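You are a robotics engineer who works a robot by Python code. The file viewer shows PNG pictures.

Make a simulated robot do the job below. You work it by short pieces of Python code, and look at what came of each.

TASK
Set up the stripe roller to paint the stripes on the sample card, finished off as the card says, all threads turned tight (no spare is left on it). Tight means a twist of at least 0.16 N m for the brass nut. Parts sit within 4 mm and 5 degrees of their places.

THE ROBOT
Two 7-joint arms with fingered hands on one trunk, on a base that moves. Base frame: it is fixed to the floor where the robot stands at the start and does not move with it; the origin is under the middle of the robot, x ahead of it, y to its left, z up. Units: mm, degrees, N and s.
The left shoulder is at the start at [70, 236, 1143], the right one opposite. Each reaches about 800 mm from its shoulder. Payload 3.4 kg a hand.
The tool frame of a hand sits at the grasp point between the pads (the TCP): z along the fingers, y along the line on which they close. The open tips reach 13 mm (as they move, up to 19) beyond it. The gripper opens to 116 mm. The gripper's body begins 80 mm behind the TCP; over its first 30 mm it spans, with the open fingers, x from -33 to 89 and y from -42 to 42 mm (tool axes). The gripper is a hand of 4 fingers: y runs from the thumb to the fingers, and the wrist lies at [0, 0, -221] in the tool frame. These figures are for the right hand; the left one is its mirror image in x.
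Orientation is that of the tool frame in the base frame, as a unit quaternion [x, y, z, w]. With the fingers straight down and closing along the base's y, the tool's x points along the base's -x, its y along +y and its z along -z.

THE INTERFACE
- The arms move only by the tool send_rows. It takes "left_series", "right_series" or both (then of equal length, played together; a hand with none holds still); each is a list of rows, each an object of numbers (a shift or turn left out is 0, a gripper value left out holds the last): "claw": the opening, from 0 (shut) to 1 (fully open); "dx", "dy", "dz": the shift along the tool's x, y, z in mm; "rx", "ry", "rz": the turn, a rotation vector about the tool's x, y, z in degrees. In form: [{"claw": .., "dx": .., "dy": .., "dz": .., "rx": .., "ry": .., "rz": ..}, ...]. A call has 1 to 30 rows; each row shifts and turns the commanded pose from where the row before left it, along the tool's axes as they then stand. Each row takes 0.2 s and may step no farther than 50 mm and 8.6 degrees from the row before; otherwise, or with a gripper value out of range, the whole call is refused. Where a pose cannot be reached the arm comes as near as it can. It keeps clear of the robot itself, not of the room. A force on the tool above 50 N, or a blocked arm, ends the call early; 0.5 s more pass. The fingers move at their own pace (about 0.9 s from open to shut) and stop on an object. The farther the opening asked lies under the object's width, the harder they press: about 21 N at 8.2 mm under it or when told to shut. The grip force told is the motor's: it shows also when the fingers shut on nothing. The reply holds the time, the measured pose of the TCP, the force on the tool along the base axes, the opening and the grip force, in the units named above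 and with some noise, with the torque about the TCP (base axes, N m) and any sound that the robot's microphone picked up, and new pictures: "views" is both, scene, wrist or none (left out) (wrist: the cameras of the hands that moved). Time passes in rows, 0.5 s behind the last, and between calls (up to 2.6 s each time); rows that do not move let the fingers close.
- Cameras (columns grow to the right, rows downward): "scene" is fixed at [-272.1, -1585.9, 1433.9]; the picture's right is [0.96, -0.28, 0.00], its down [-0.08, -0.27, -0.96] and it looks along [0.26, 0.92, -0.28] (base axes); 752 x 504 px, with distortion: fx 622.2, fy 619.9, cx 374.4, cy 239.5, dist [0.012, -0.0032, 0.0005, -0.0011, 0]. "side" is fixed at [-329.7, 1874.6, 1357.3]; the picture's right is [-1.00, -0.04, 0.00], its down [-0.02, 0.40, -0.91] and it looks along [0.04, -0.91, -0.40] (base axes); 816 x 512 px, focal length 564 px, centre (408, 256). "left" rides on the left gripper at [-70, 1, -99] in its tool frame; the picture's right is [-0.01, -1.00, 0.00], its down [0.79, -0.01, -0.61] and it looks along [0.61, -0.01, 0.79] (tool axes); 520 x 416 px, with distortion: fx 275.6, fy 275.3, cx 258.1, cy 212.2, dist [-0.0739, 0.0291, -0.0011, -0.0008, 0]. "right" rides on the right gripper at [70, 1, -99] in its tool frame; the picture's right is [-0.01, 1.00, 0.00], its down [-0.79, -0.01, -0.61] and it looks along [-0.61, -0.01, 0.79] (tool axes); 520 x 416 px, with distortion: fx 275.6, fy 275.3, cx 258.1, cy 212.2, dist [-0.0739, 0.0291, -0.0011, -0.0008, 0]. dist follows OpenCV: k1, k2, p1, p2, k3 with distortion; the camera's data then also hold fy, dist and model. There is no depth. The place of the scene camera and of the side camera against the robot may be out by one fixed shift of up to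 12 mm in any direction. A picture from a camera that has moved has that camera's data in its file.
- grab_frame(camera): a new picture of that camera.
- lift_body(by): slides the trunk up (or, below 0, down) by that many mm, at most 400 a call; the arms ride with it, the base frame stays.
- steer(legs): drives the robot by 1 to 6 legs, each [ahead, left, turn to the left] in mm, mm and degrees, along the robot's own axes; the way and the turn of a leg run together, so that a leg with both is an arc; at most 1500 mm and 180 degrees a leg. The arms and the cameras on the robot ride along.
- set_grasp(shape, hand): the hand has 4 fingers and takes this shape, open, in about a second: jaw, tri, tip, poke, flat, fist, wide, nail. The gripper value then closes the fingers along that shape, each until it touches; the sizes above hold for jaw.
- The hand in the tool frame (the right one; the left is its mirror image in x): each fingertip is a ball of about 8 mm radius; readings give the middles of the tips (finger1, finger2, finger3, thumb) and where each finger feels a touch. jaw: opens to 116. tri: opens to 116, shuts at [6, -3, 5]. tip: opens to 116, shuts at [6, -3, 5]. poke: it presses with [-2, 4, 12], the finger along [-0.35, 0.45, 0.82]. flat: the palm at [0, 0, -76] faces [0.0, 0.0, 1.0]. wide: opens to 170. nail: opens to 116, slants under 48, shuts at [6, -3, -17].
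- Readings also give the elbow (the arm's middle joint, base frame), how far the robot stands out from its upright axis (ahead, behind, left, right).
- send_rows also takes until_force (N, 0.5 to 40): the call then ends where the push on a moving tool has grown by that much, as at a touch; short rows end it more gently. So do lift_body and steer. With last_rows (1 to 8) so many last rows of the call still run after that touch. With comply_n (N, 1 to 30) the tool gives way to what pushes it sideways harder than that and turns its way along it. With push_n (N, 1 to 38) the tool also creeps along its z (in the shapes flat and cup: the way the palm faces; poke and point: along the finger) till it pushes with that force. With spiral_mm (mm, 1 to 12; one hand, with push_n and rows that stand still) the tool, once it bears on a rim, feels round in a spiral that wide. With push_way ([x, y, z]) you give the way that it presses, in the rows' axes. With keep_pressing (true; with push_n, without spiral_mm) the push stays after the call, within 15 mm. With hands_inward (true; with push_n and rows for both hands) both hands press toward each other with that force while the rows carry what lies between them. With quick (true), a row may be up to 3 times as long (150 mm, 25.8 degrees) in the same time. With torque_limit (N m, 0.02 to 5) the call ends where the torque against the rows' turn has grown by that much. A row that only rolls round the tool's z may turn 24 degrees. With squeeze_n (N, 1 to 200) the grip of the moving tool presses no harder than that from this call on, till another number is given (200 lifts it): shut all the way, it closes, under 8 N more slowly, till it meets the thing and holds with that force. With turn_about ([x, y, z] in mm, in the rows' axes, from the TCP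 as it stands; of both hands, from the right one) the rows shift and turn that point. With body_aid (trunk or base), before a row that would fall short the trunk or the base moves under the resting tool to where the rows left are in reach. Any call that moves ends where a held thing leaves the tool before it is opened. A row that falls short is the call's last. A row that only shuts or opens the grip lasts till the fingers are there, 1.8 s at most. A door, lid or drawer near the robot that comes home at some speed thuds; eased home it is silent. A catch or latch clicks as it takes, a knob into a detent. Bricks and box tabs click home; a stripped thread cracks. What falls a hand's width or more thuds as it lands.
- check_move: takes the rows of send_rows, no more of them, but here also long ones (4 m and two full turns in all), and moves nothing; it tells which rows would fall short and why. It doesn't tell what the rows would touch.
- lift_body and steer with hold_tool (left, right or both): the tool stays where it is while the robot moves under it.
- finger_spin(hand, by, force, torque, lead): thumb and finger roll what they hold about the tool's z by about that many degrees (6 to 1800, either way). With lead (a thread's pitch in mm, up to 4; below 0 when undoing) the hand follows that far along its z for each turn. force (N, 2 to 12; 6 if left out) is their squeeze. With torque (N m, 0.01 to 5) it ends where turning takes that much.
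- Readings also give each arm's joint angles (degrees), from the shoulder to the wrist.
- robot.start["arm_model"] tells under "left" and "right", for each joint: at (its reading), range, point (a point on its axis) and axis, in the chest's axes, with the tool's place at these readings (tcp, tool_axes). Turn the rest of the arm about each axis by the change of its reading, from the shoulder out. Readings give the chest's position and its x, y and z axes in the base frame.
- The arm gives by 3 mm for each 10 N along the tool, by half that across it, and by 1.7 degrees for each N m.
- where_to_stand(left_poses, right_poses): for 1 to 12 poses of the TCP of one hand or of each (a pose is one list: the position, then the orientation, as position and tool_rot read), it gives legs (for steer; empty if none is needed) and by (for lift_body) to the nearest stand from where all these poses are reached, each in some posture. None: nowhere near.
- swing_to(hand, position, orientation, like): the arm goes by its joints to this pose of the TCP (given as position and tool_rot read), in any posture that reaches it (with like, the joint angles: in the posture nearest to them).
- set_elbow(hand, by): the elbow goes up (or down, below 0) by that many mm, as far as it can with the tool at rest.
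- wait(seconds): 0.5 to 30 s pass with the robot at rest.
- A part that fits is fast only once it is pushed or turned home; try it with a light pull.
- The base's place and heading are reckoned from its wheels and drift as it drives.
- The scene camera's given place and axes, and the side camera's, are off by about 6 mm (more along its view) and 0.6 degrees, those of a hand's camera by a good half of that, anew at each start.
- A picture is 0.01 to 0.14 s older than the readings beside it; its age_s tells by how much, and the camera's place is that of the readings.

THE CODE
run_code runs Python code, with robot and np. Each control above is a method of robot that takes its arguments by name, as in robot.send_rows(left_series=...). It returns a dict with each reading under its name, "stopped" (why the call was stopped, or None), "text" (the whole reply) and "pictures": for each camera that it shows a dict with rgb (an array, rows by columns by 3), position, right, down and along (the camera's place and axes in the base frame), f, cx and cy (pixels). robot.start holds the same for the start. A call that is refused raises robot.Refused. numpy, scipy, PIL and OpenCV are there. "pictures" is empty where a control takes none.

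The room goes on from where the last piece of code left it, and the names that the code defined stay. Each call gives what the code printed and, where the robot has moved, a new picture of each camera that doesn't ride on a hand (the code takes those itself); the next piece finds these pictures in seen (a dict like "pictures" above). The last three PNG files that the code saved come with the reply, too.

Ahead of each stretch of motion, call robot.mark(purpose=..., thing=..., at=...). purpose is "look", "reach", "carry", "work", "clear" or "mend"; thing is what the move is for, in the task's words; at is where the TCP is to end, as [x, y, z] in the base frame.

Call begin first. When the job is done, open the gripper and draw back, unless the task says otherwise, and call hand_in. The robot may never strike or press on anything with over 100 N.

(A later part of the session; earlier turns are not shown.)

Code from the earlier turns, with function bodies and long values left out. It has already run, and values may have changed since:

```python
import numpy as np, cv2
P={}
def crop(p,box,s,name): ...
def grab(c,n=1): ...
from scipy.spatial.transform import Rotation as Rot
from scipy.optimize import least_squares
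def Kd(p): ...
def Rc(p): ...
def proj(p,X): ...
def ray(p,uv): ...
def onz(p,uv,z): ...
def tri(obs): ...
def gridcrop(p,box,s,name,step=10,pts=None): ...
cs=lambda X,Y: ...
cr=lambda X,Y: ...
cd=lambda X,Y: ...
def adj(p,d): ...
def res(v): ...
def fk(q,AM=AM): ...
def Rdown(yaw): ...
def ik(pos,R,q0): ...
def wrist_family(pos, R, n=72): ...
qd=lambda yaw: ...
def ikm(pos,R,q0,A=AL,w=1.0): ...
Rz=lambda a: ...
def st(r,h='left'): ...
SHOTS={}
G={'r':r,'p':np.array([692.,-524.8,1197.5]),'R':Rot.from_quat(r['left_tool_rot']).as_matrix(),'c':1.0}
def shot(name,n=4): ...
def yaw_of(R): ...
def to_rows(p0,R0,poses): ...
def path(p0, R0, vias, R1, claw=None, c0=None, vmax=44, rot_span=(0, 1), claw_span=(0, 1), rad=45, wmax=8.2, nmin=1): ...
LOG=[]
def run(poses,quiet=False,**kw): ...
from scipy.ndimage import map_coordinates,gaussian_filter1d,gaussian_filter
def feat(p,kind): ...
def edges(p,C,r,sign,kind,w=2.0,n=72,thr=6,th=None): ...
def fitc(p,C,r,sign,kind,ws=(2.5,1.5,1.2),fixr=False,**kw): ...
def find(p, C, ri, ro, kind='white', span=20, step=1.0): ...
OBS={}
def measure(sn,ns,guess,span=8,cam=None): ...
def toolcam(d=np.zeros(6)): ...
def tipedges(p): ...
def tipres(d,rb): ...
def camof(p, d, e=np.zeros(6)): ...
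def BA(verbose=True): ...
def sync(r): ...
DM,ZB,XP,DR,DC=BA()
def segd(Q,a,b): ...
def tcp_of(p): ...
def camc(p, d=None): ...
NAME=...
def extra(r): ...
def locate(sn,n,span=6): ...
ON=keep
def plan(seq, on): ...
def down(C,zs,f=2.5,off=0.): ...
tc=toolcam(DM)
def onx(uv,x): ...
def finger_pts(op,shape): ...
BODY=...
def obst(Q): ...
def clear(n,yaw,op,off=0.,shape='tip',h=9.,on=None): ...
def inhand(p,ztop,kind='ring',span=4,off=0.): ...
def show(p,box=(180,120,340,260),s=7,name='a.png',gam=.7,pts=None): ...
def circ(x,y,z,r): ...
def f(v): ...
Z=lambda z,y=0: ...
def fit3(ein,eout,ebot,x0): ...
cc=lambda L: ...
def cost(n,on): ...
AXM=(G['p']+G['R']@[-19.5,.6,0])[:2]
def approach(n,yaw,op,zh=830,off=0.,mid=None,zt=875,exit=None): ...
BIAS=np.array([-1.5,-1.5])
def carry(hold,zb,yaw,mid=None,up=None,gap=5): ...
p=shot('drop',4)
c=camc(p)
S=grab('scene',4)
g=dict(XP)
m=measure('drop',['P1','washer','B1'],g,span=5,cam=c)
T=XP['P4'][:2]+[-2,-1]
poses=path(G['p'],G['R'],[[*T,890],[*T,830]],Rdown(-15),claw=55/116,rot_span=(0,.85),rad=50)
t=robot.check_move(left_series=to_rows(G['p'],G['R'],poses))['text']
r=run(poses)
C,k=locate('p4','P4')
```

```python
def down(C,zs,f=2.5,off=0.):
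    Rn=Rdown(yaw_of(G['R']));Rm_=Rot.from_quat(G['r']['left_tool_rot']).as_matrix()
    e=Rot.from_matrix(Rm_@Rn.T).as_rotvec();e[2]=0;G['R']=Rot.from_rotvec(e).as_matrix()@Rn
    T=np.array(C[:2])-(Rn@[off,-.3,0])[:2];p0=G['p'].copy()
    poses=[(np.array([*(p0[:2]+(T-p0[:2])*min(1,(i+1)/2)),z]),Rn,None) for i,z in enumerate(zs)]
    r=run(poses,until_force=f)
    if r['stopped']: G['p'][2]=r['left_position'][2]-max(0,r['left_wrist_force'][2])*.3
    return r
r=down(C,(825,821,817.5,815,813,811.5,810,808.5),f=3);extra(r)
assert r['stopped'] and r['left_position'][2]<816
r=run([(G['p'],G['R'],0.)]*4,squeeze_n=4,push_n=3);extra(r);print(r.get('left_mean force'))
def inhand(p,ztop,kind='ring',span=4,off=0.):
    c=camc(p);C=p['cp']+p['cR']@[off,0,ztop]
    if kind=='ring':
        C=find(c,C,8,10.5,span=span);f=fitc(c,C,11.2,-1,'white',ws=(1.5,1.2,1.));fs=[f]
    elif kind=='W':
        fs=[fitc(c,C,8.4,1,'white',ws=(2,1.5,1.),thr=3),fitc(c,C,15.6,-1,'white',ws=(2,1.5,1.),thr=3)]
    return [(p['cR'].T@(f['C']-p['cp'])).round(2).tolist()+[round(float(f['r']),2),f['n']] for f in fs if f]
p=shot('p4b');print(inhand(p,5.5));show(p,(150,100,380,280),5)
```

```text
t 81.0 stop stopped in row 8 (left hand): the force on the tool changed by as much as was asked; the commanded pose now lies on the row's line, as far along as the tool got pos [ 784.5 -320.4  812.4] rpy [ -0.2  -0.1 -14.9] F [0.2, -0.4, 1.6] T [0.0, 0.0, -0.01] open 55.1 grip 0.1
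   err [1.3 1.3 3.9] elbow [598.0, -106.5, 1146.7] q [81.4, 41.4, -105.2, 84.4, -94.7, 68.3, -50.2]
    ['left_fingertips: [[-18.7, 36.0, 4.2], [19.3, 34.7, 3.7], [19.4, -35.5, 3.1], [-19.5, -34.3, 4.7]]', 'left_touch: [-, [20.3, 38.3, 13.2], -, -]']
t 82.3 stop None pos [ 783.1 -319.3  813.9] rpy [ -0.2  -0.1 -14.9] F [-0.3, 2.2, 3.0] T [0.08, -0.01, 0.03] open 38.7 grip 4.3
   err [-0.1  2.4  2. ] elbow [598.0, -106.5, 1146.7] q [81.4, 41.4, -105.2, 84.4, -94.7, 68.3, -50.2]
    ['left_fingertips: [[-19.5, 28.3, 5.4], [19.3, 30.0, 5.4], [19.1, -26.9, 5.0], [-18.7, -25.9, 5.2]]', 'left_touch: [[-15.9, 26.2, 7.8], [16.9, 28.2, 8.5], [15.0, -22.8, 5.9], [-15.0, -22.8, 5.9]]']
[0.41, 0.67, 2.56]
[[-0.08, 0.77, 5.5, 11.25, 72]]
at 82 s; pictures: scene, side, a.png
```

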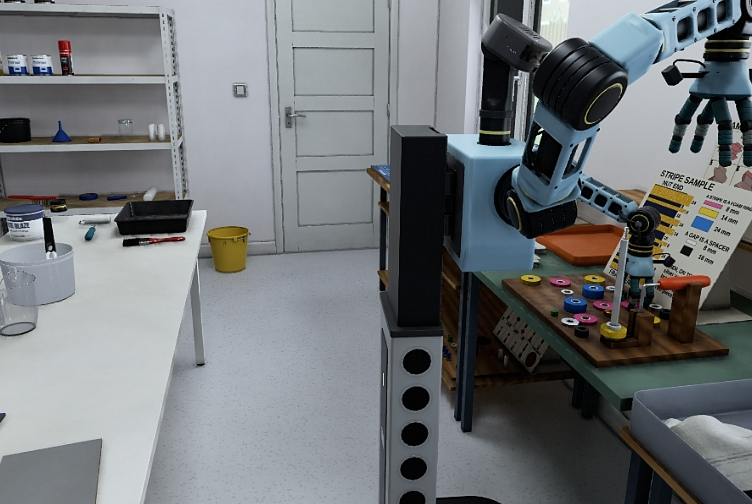

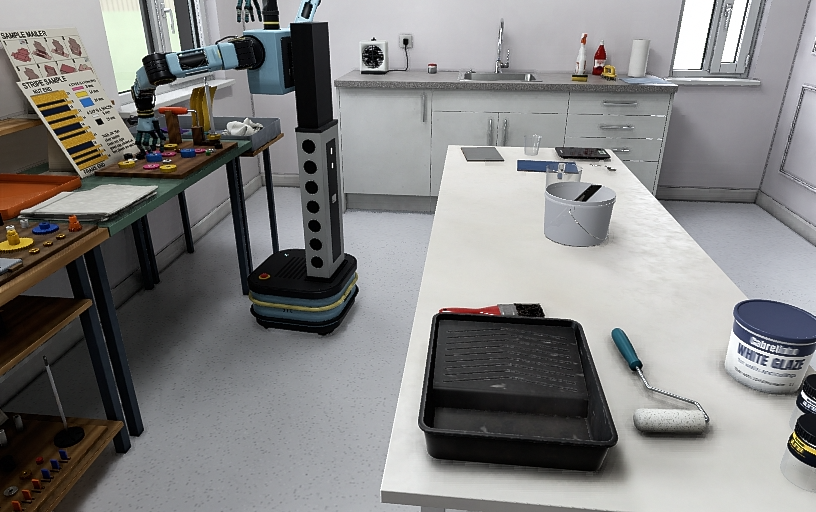

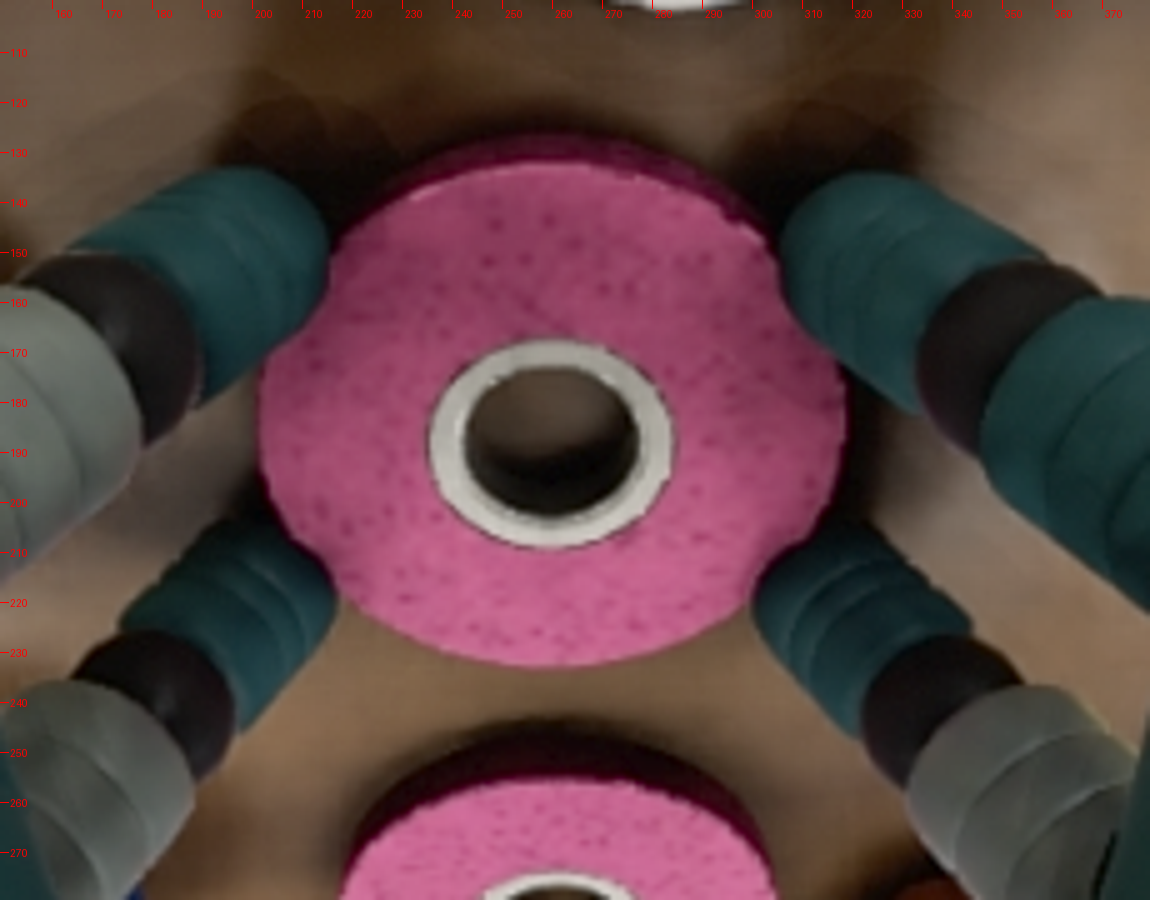

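```python
G['p'][2]=812.4
robot.mark(purpose='carry',thing='pink foam ring',at=[*map(float,AXM),1016])
p0=G['p'].copy()
r=run([(p0+[0,0,6],G['R'],None),(p0+[0,0,12],G['R'],None)]);extra(r)
p=shot('p4c');print(inhand(p,5.5))
r=run([(p0+[0,0,16],G['R'],None),(p0+[0,0,20],G['R'],None)]);extra(r)
p=shot('p4d');print(inhand(p,5.5));show(p,(150,100,380,280),5)
```

```text
t 83.2 stop None pos [ 783.5 -320.7  823.9] rpy [ -0.3  -0.2 -15.1] F [0.5, 1.0, -0.6] T [0.0, 0.02, -0.01] open 38.5 grip 4.1
   err [ 0.3  1.  -0.5] elbow [592.6, -103.2, 1153.6] q [82.4, 42.2, -104.7, 85.7, -94.3, 69.4, -50.0]
    ['left_fingertips: [[-19.5, 28.3, 5.4], [19.3, 30.0, 5.4], [19.1, -26.9, 5.0], [-18.7, -25.9, 5.2]]', 'left_touch: [[-15.7, 23.1, 5.6], [14.8, 25.3, 6.3], [14.6, -22.5, 5.7], [-14.7, -21.9, 6.8]]']
[[-0.18, 0.58, 5.5, 11.25, 72]]
t 84.4 stop None pos [ 783.8 -321.4  833.8] rpy [ -0.3  -0.2 -15.1] F [-0.8, 0.7, 0.4] T [0.0, 0.0, 0.01] open 38.5 grip 4.2
   err [0.6 0.3 1.4] elbow [592.1, -100.9, 1157.4] q [83.2, 42.6, -104.3, 86.5, -94.0, 70.4, -49.8]
    ['left_fingertips: [[-19.5, 28.3, 5.4], [19.3, 30.0, 5.4], [19.1, -26.9, 5.0], [-18.7, -25.9, 5.2]]', 'left_touch: [[-14.8, 22.6, 5.5], [14.9, 25.3, 5.8], [14.5, -23.7, 6.2], [-14.3, -21.6, 6.3]]']
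[[-0.2, 0.56, 5.5, 11.24, 72]]
at 84 s; pictures: scene, side, a.png
```

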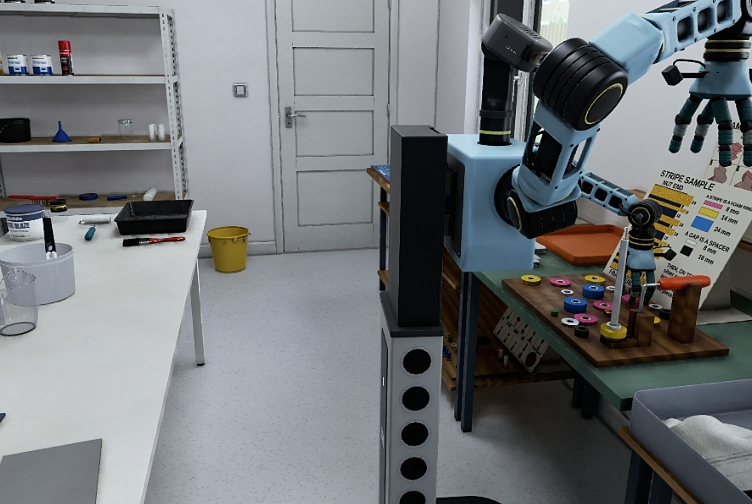

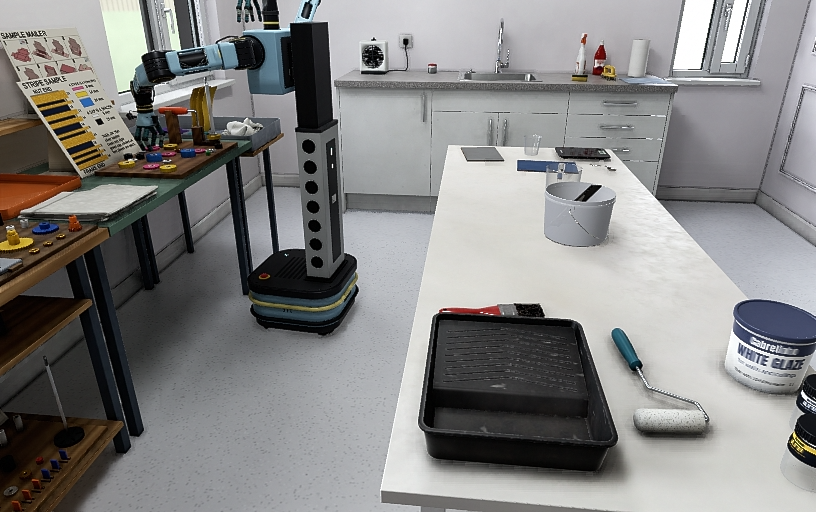

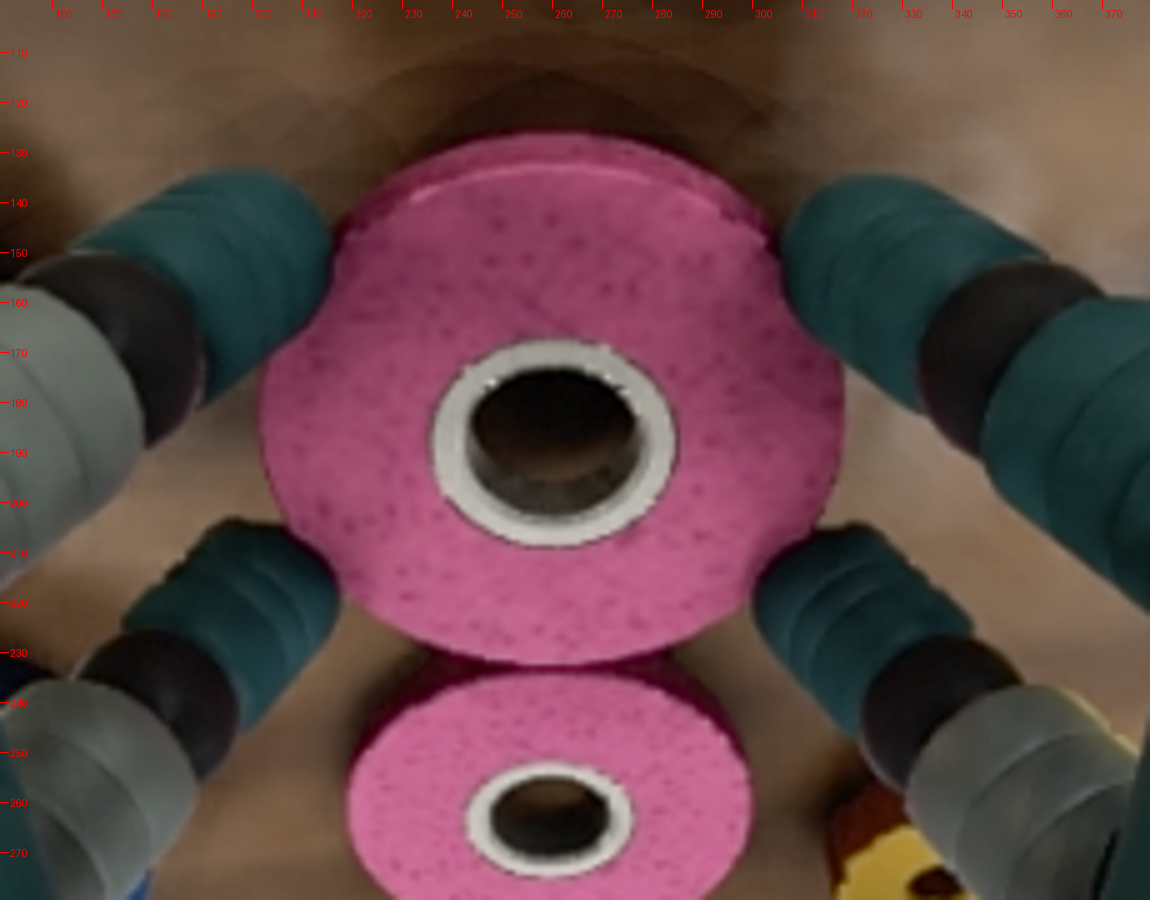

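```python
def carry(hold,zb,yaw,mid=None,up=None,gap=5,first=True):
    R=Rdown(yaw);T=AXM-(R@[hold[0],hold[1],0])[:2];p0=G['p'].copy();zh=1077.5+zb
    d=p0[:2]-T;L=np.linalg.norm(d);pre=T+d/L*min(105,L)
    f=[(p0+[0,0,7],G['R'],None)] if first else []
    v=[[p0[0],p0[1],up or 885]]+(mid or [])+[[*pre,zh+24],[*T,zh+20],[*T,zh+gap]]
    poses=f+path(f[0][0] if first else p0,G['R'],v,R,rot_span=(.08,.85),rad=55,vmax=46)
    t=robot.check_move(left_series=to_rows(G['p'],G['R'],poses))['text'].split('\n')[0]
    assert t.startswith('every row'),t
    worst=[]
    for q,Rq,c in poses:
        B=np.vstack([finger_pts(40,'tip') if zb>0 else finger_pts(30,'nail'),BODY]);Q=q+B[:,:3]@Rq.T;o=obst(Q);o.pop('stack')
        worst.append(min((round(float((v-B[:,3]).min())),k) for k,v in o.items()))
    print(min(worst[:-2]),len(poses));assert min(worst[:-2])[0]>8
    return poses,T
hold=(-.2,.55);G['p'][1]+=.7
poses,T=carry(hold,13.5,30,first=False)
r=run(poses);extra(r)
p=shot('p4e');print(inhand(p,5.5))
show(p,(200,130,320,230),9,pts=circ(*hold,G['p'][2]-1077.5,3))
```

```text
(19, 'axle') 12
t 87.3 stop None pos [ 594.8 -494.7 1097.8] rpy [-0.6  0.1 30.3] F [-0.3, 0.1, 0.1] T [0.02, -0.04, 0.0] open 38.1 grip 3.6
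   err [-1.1  0.8  1.8] elbow [602.9, -186.2, 1292.4] q [112.8, 23.1, -88.2, 109.4, -67.1, 92.5, 37.6]
    ['left_fingertips: [[-19.5, 27.5, 4.8], [19.4, 28.7, 4.8], [19.1, -26.9, 5.0], [-18.7, -25.9, 5.2]]', 'left_touch: [[-14.8, 22.2, 5.6], [14.7, 24.3, 7.1], [15.0, -22.9, 7.9], [-15.7, -22.4, 6.7]]']
[[-0.67, 0.21, 5.5, 11.15, 72]]
at 87 s; pictures: scene, side, a.png
```

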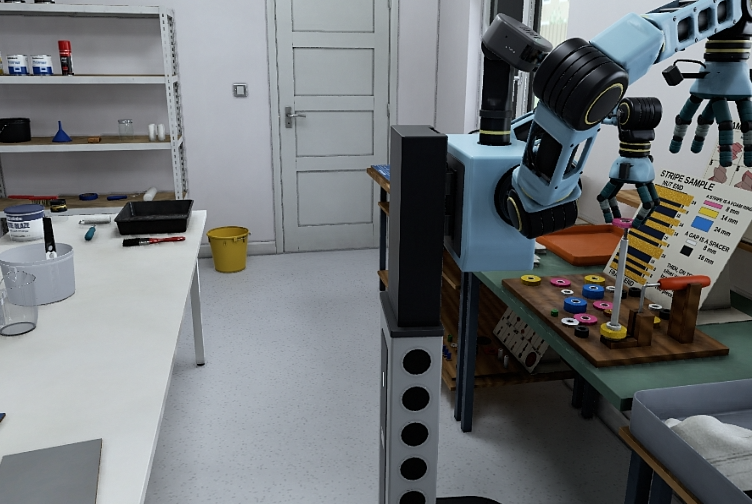

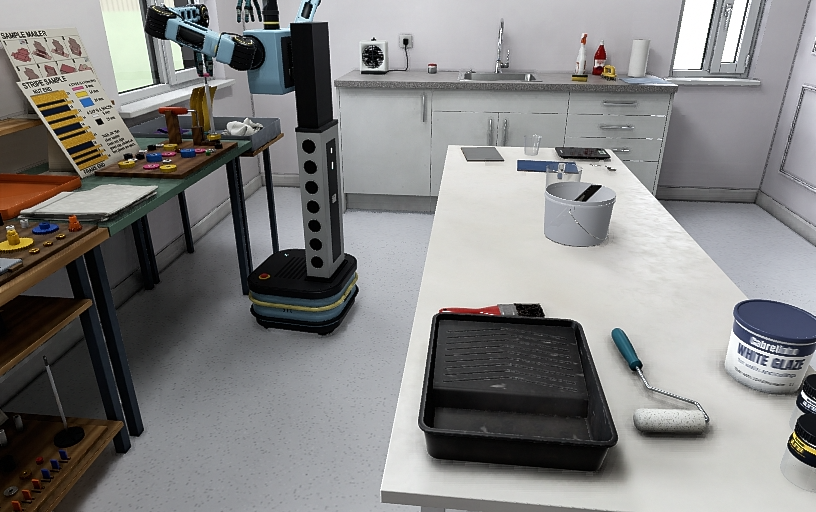

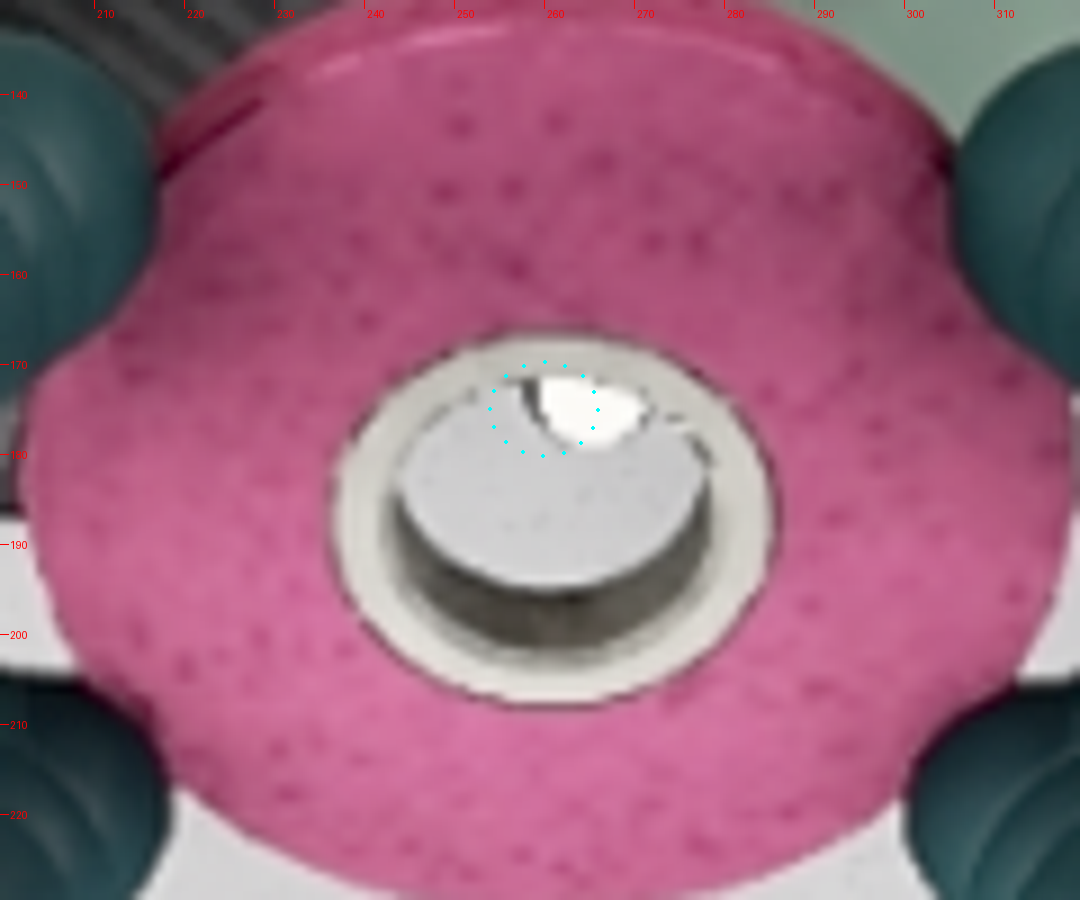

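```python
def thread(dxy,zend=1016,f=4,step=5):
    T=(G['p']+G['R']@[dxy[0],dxy[1],0])[:2];z0=G['p'][2];n=int(np.ceil((z0-zend)/step))
    r=run([(np.array([*T,z]),G['R'],None) for z in np.linspace(z0,zend,n+1)[1:]],until_force=f);extra(r)
    if r['stopped']:G['p'][2]=r['left_position'][2]
    return r
print(onz(tc,(265,174.3),19.8))
r=thread((.3,-2.0))
p=shot('p4f');print(inhand(p,6.3));show(p,(170,110,350,340),5)
```

```text
[[ 0.12387684 -2.01796915 19.8       ]]
t 90.0 stop stopped in row 11 (left hand): the held thing left the tool; the commanded pose is now the measured one pos [ 595.9 -495.1 1050. ] rpy [-0.7  0.2 30.3] F [-0.7, 0.0, -0.8] T [0.0, 0.02, 0.02] open 26.9 grip 3.5
   err [-0.7  2.3 34. ] elbow [609.7, -187.0, 1272.8] q [108.6, 23.4, -92.1, 112.5, -72.7, 87.9, 38.8]
    ['left_fingertips: [[-18.5, 18.5, 3.3], [18.7, 20.3, 2.8], [19.0, -18.4, 3.1], [-18.4, -18.4, 3.0]]']
[[-2.34, -1.2, 6.3, 11.22, 17]]
at 91 s; pictures: scene, side, a.png
```

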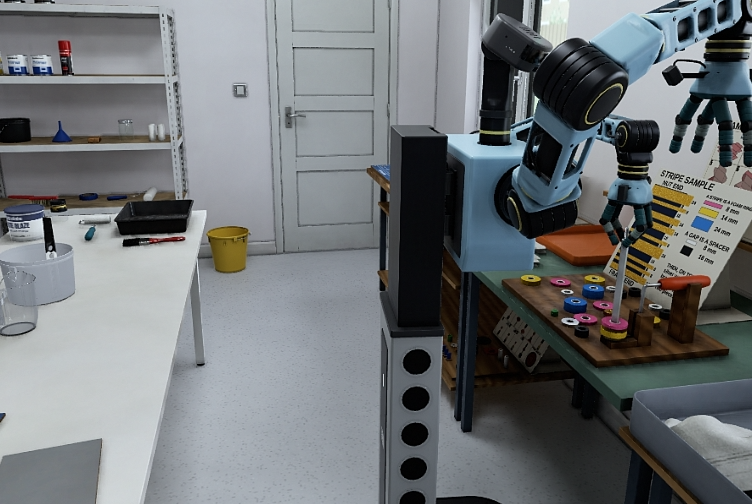

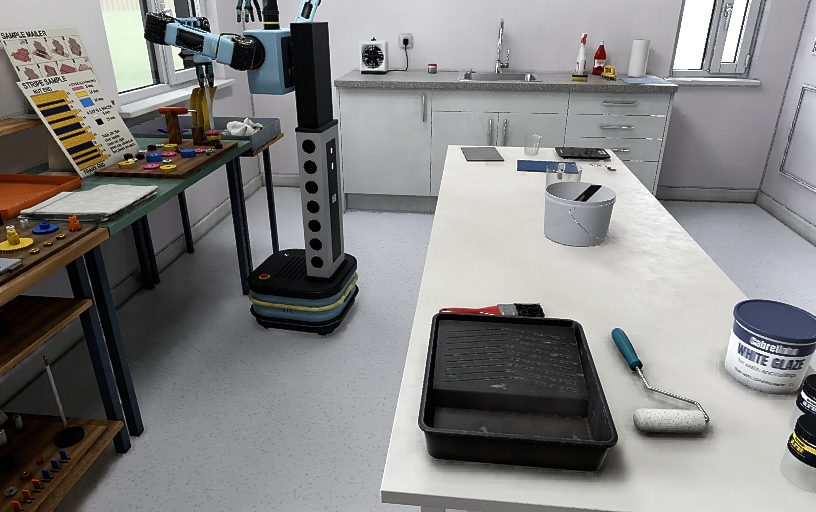

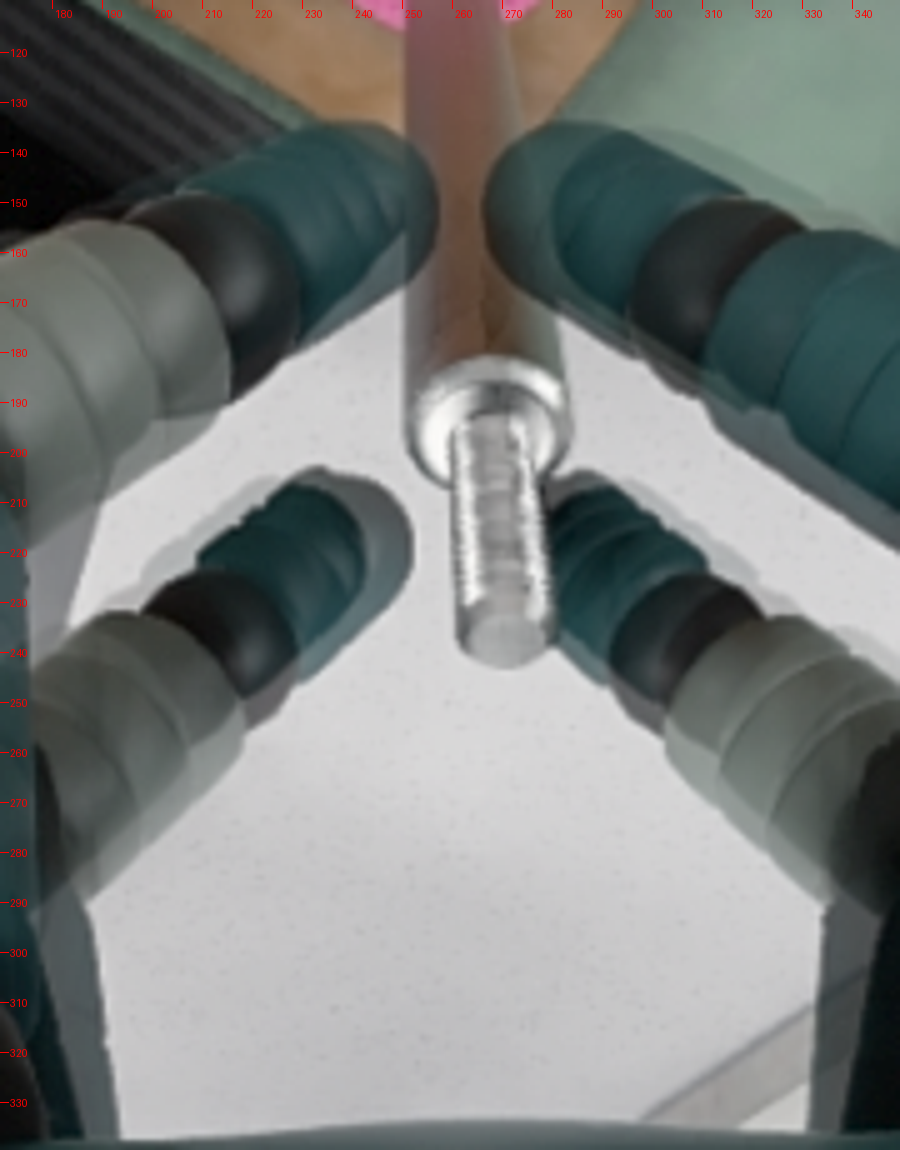

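```python
ON.discard('P4')
r=G['r'];G['p']=np.array(r['left_position'],float);G['R']=Rot.from_quat(r['left_tool_rot']).as_matrix()
def ballfit(p,T,a0,a1,rb=None,draw=None):
    I=p['rgb'].astype(float);F=(I[...,1]-I[...,0])/(I.sum(2)+10)*600;T=np.array(T,float);r0=8.
    for it in range(3):
        c=proj(tc,T)[0];rp=r0*275/((T-tc['position'])@tc['along']);E=[];sg=1 if T[1]>0 else -1
        for a in np.radians(np.linspace(a0,a1,30)):
            w=5 if it==0 else 3;rs=np.linspace(rp-w,rp+w,61);uv=c+np.outer(rs,[sg*np.cos(a),-np.sin(a)])
            V=map_coordinates(F,[uv[:,1],uv[:,0]],order=1);g=-gaussian_filter1d(V,4,order=1);k=np.argmax(g)
            if 2<k<58:E.append(uv[k])
        E=np.array(E);v=ray(tc,E)
        s=least_squares(lambda x:np.linalg.norm(np.cross(v,np.r_[T[0],x[:2]]-tc['position']),axis=1)-(rb or x[2]),[T[1],T[2],8.],loss='cauchy',f_scale=.1)
        T[1:]=s.x[:2];r0=rb or s.x[2]
    if draw is not None:draw+=list(E)
    return T[1:].round(2).tolist()+[round(float(r0),2),round(float(np.std(s.fun)),2)]
for sn in ['w1d','w1e','w1g','w1h','w1i','s4','p1','p1c','p4','p4b','p4c','p4d','p4e','s5','s6','w1','w1b']:
    p=SHOTS[sn];d=[]
    try:print(sn,[(p['tips'][i][1:].tolist(),ballfit(p,[-19,*p['tips'][i][1:]],-30,85,8.,d)) for i in(0,3)])
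    except Exception as e:print(sn,e)
    if sn=='w1g':show(p,(170,120,350,230),7,'a.png',pts=d)
    if sn=='p4d':show(p,(160,110,360,220),7,'b.png',pts=d)
S=grab('scene',4);gridcrop(S,(570,280,670,360),10,'c.png')
```

```text
w1d [([22.9, -18.6], [22.46, -16.63, 8.0, 0.12]), ([-21.7, -17.0], [-22.32, -15.82, 8.0, 0.19])]
w1e [([26.5, -15.6], [25.69, -14.38, 8.0, 0.12]), ([-26.2, -16.0], [-26.5, -14.75, 8.0, 0.13])]
w1g [([21.8, -17.7], [21.77, -16.3, 8.0, 0.21]), ([-20.8, -18.2], [-21.9, -16.46, 8.0, 0.2])]
w1h [([20.9, -18.0], [21.18, -16.35, 8.0, 0.09]), ([-20.8, -18.2], [-21.55, -17.05, 8.0, 0.11])]
w1i [([20.9, -18.0], [20.81, -15.81, 8.0, 0.17]), ([-20.8, -18.2], [-21.34, -17.91, 8.0, 0.18])]
s4 [([36.7, 4.6], [36.83, 6.2, 8.0, 0.1]), ([-37.1, 4.0], [-36.62, 4.45, 8.0, 0.12])]
p1 [([39.4, 5.0], [38.77, 5.35, 8.0, 0.19]), ([-39.0, 3.3], [-39.47, 4.31, 8.0, 0.13])]
p1c [([35.5, 5.4], [34.54, 4.64, 8.0, 0.28]), ([-32.1, 5.5], [-32.41, 5.6, 8.0, 0.37])]
p4 [([36.0, 4.2], [34.86, 4.4, 8.0, 0.17]), ([-34.3, 4.7], [-35.42, 4.22, 8.0, 0.16])]
p4b [([28.3, 5.4], [28.02, 7.6, 8.0, 0.33]), ([-25.9, 5.2], [-26.88, 6.87, 8.0, 0.39])]
p4c [([28.3, 5.4], [27.89, 6.24, 8.0, 0.36]), ([-25.9, 5.2], [-26.97, 7.04, 8.0, 0.42])]
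p4d [([28.3, 5.4], [27.87, 5.72, 8.0, 0.32]), ([-25.9, 5.2], [-26.11, 4.14, 8.0, 0.45])]
p4e [([27.5, 4.8], [27.31, 6.73, 8.0, 0.25]), ([-25.9, 5.2], [-26.61, 5.36, 8.0, 0.29])]
s5 [([28.2, 5.1], [28.3, 5.89, 8.0, 0.43]), ([-26.5, 5.1], [-27.53, 5.56, 8.0, 0.67])]
s6 [([27.5, 3.9], [27.5, 6.05, 8.0, 0.33]), ([-26.3, 3.7], [-25.98, 3.8, 8.0, 0.5])]
w1 [([21.5, 4.9], [19.97, 4.56, 8.0, 0.19]), ([-21.1, 5.3], [-21.25, 5.56, 8.0, 0.34])]
w1b [([10.9, 4.0], [10.42, 5.97, 8.0, 0.24]), ([-7.7, 4.9], [-8.86, 7.01, 8.0, 0.3])]
at 91 s; pictures: a.png, b.png, c.png
```

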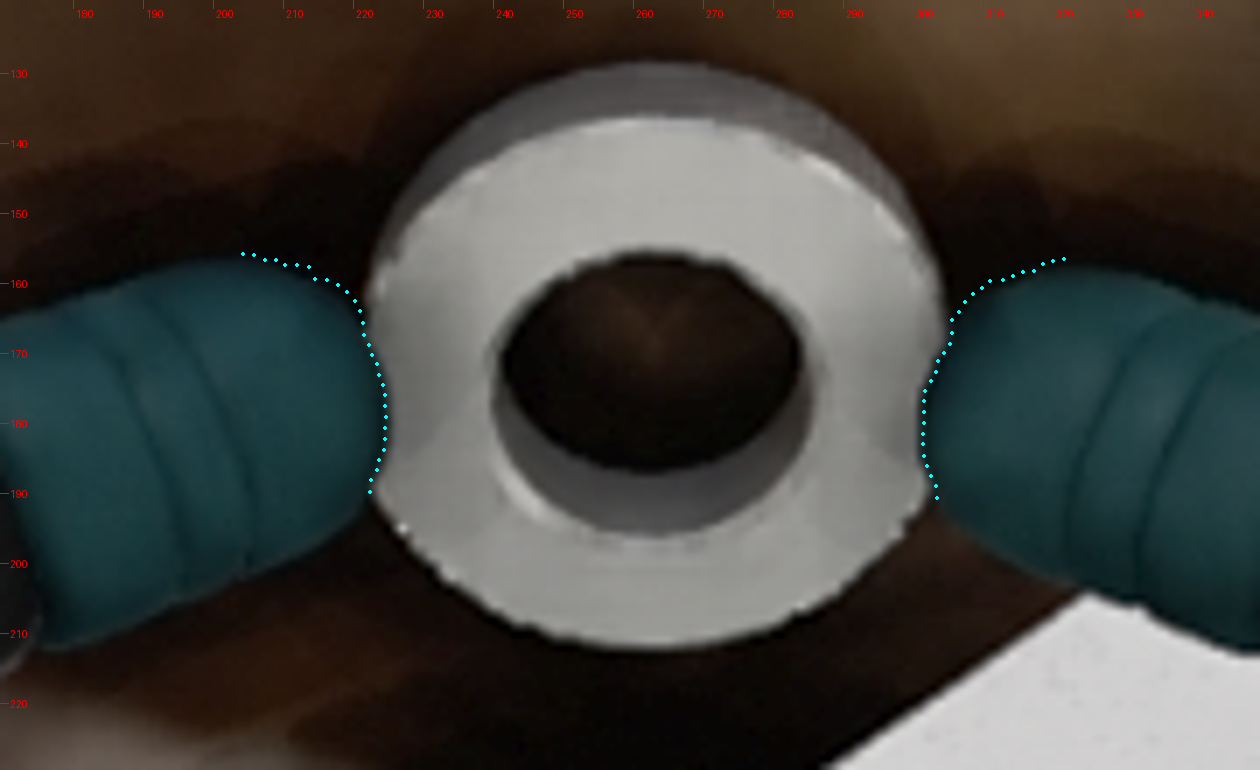

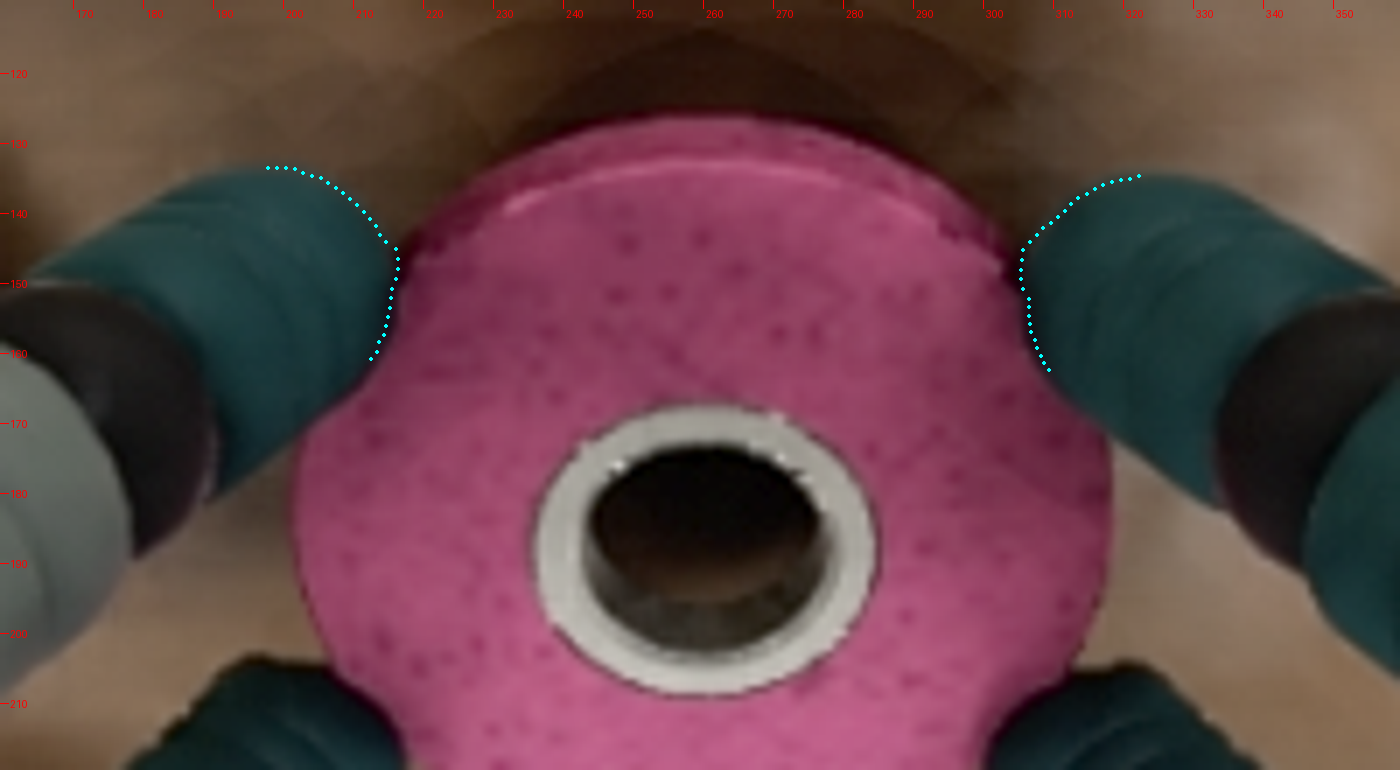

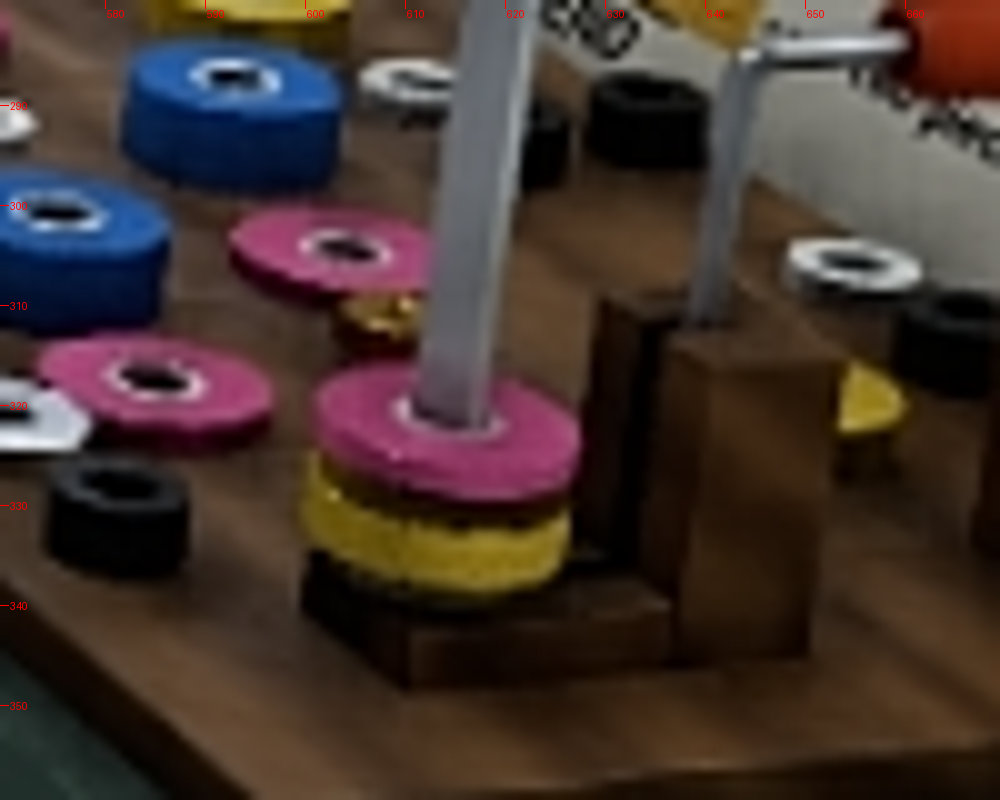

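```python
for n in ['W2','W3','W4','W5']:
    for off in(-19,19):
        v=sorted([(min(clear(n,y,42,off,'nail',h=9)[0][0],clear(n,y,42,off,'nail',h=9)[1][0]-8),y) for y in range(-60,151,5)],key=lambda a:-a[0])[:7];print(n,off,v)
print(G['p'],G['r']['left_tool_rot'])
# the card's lower edge
q=adj(P['right'],DC[1]);print((onz(q,[cr(570,703),cr(1345,735)],786)-[240+DR[0],-440+DR[1],0])@Rz(DR[2])+[240,-440,0])
```

```text
W2 -19 [(7.5, -30), (7.1, -10), (6.8, -25), (6.6, -35), (6.6, -15), (6.5, -20), (6.3, 25)]
W2 19 [(7.5, 150), (6.6, 145), (3.6, 140), (1.2, 135), (-0.9, 130), (-2.5, 95), (-2.7, 125)]
W3 -19 [(-6.0, 15), (-6.6, 145), (-7.5, 150), (-8.0, 10), (-9.4, 5), (-9.4, 20), (-9.7, 140)]
W3 19 [(-3.6, 25), (-4.7, 20), (-5.9, 30), (-6.3, 15), (-6.6, -35), (-7.1, 100), (-7.2, 95)]
W4 -19 [(14.7, -60), (11.3, -55), (7.7, -50), (4.1, -45), (0.6, -40), (-2.7, -35), (-3.8, 145)]
W4 19 [(28.7, 85), (28.5, 90), (27.1, 95), (25.4, 100), (24.6, 80), (23.3, 105), (20.7, 110)]
W5 -19 [(-18.0, -60), (-22.0, -55), (-22.0, 40), (-22.2, 75), (-24.6, 35), (-24.9, 80), (-26.0, 70)]
W5 19 [(-4.5, 10), (-5.7, 15), (-6.4, 5), (-7.1, 80), (-7.9, 85), (-8.6, 75), (-9.0, 90)]
[ 595.9 -495.1 1050. ] [-0.261, 0.965, -0.006, 0.0]
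[[ 881.37391281 -419.27479401  786.        ]
 [ 911.442456    -21.03474115  786.        ]]
at 91 s; pictures: none, as the robot has not moved
```

```python
cam_s=adj(P['scene'],DC[0]);cam_d=adj(P['side'],DC[2])
old2new=lambda Q:(np.atleast_2d(Q)-[240+DR[0],-440+DR[1],0])@Rz(DR[2])+[240,-440,0]
ct=old2new(tri([(cam_s,(595+468/7-.5,160+55/7-.5)),(cam_d,(10+55/9-.5,65+153/9-.5))])[0])[0];print('card top',ct)
cb0=np.array([881.4,-419.3,786]);cb1=np.array([911.4,-21,786]);cn=np.cross(cb1-cb0,ct-cb1);cn/=np.linalg.norm(cn);cn*=-np.sign(cn[0]);print(cn)
_obst=obst
def obst(Q):
    o=_obst(Q);o['card']=np.where(Q[:,1]>-440,(Q-cb0)@cn,np.hypot((Q-cb0)@cn,-425-Q[:,1]));return o
def approach(n,yaw,op,zh=830,off=0.,mid=None,zt=875,exit=None,shape='tip'):
    T=XP[n][:2]+BIAS-(Rdown(yaw)@[off,0,0])[:2];p0=G['p'].copy();out=-G['R'][:,0]*[1,1,0]
    robot.mark(purpose='reach',thing=NAME[n[0]],at=[*map(float,T),792 if shape=='nail' else 813])
    ax=G['R'].T@(np.array([*AXM,0])-p0*[1,1,0])
    v=[p0+out*(exit or 92-ax[0])+[0,0,6]]+(mid or [])+[[*T,zt],[*T,zh]]
    poses=path(p0,G['R'],v,Rdown(yaw),claw=op/116,c0=G['c'],rot_span=(.22,.9),claw_span=(.1,.6),rad=45)
    t=robot.check_move(left_series=to_rows(G['p'],G['R'],poses))['text'].split('\n')[0]
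    assert t.startswith('every row'),t
    worst=[]
    for q,Rq,c in poses:
        B=np.vstack([finger_pts(c*116,shape if c*116<55 else 'tip'),BODY]);Q=q+B[:,:3]@Rq.T;o=obst(Q);o.pop('stack')
        worst.append(min((round(float((v-B[:,3]).min())),k) for k,v in o.items()))
    print(min(worst),len(poses))
    assert min(worst)[0]>2
    return poses
robot.mark(purpose='clear',thing='pink foam ring',at=[596,-495,1050])
r=robot.set_grasp(shape='nail',hand='left');G['r']=r;G['c']=1;st(r)
BIAS=np.array([-1.,-1.])
poses=approach('W2',25,42,zh=815,off=-19,shape='nail',zt=865)
r=run(poses);extra(r)
C,k=locate('w2','W2')
```

```text
card top [1063.1289795   -35.28017209 1110.70278367]
[-0.90272128  0.06799307  0.42481906]
t 91.9 stop None pos [ 595.8 -495.  1050.7] rpy [-0.7  0.1 30.3] F [-0.2, 0.5, 0.1] T [0.01, -0.02, -0.01] open 115.7 grip 0.0
(33, 'axle') 12
t 94.8 stop None pos [ 653.2 -199.   818.8] rpy [-0.1  0.  25. ] F [0.2, 0.7, -0.2] T [-0.06, -0.03, -0.02] open 41.4 grip 0.1
   err [-1.   3.3  3.8] elbow [480.5, 18.0, 1174.0] q [83.3, 77.1, -112.4, 120.6, -107.2, 66.0, -7.5]
    ['left_fingertips: [[-18.5, 26.6, -14.9], [19.1, 26.9, -14.8], [18.7, -27.3, -14.4], [-18.9, -26.0, -14.9]]']
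W2 seen [ 673.6 -194.8  807.7] 8.12 69 [ 673.3 -194.9  807.7] 15.14 71 shift [ 1.1 -1.6]
at 95 s; pictures: scene, side, a.png
```

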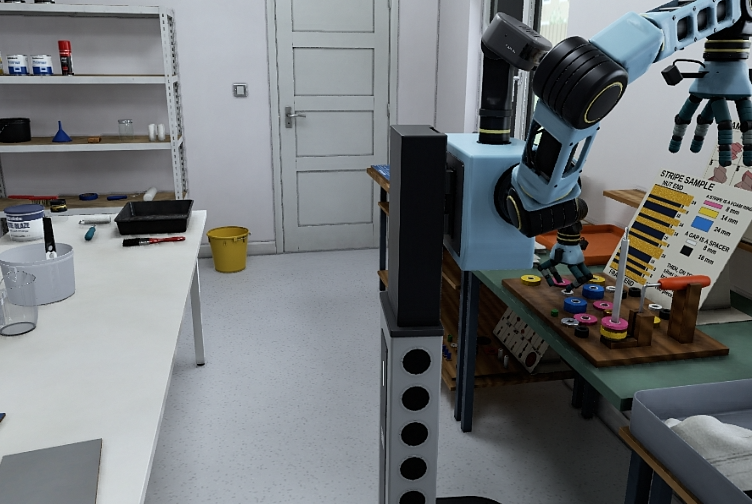

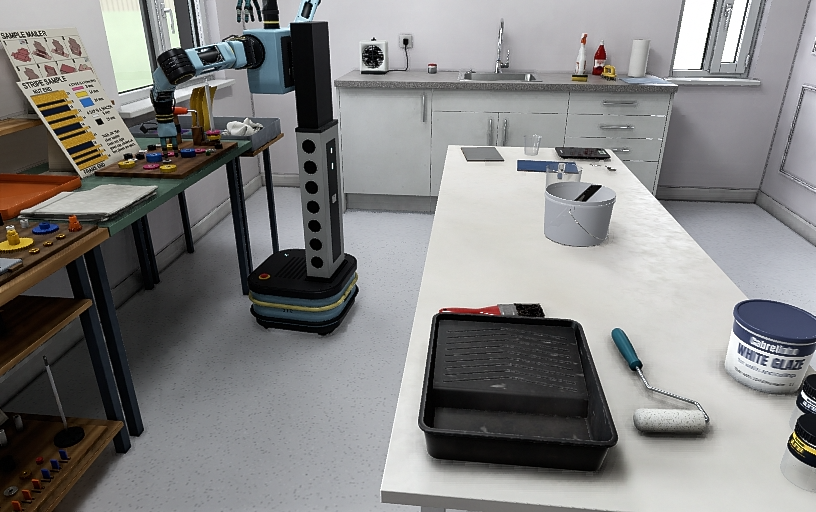

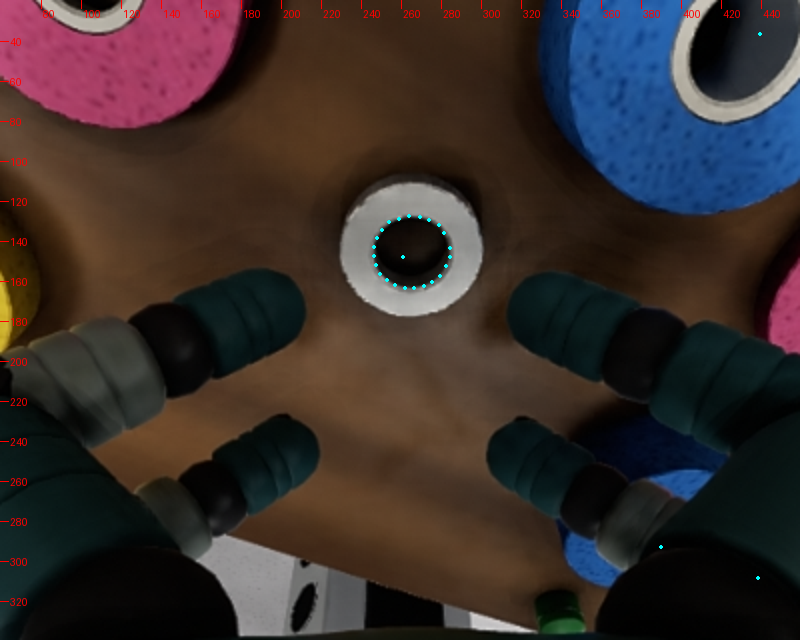

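```python
import re,ast
def cmd_pose(verbose=True):
    rs=np.random.RandomState(1);A=[];B=[];tips=np.array(G['r']['left_fingertips'])
    base=np.array([700,-330,950.])
    for k in range(8):
        tgt=base+rs.uniform(-1,1,3)*[60,130,130];d=G['R'].T@(tgt-G['p'])
        t=robot.check_move(left_series=[dict(dx=float(d[0]),dy=float(d[1]),dz=float(d[2]))])['text']
        Q=np.array(ast.literal_eval(re.search(r'base frame\): (\[\[.*?\]\])',t).group(1)));A.append(d+tips.mean(0));B.append(Q.mean(0))
    A=np.array(A);B=np.array(B);Rr=Rot.align_vectors(B-B.mean(0),A-A.mean(0))[0].as_matrix();p=B.mean(0)-Rr@A.mean(0)
    if verbose:print('cmd',p.round(2),(Rot.from_matrix(Rr@Rdown(0).T)).as_euler('xyz',degrees=True).round(2),'rms',np.std(B-A@Rr.T-p).round(2),'was',G['p'].round(1))
    return p,Rr
pc,Rcm=cmd_pose()
print(tcp_of(grab('left'))[0],[l[2]['chest position'] for l in LOG[-6:]])
```

```text
cmd [ 654.92 -200.84  817.27] [-1.0e-02 -1.4e-01  2.5e+01] rms 0.13 was [ 654.2 -202.3  815. ]
[ 652.94668246 -198.43023212  819.00935044] [[244.7, -445.2, 1190.1], [244.9, -445.3, 1190.1], [245.1, -445.3, 1190.1], [242.9, -446.8, 1190.0], [242.8, -446.8, 1190.0], [242.9, -444.1, 1191.3]]
at 95 s; pictures: scene, side
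```

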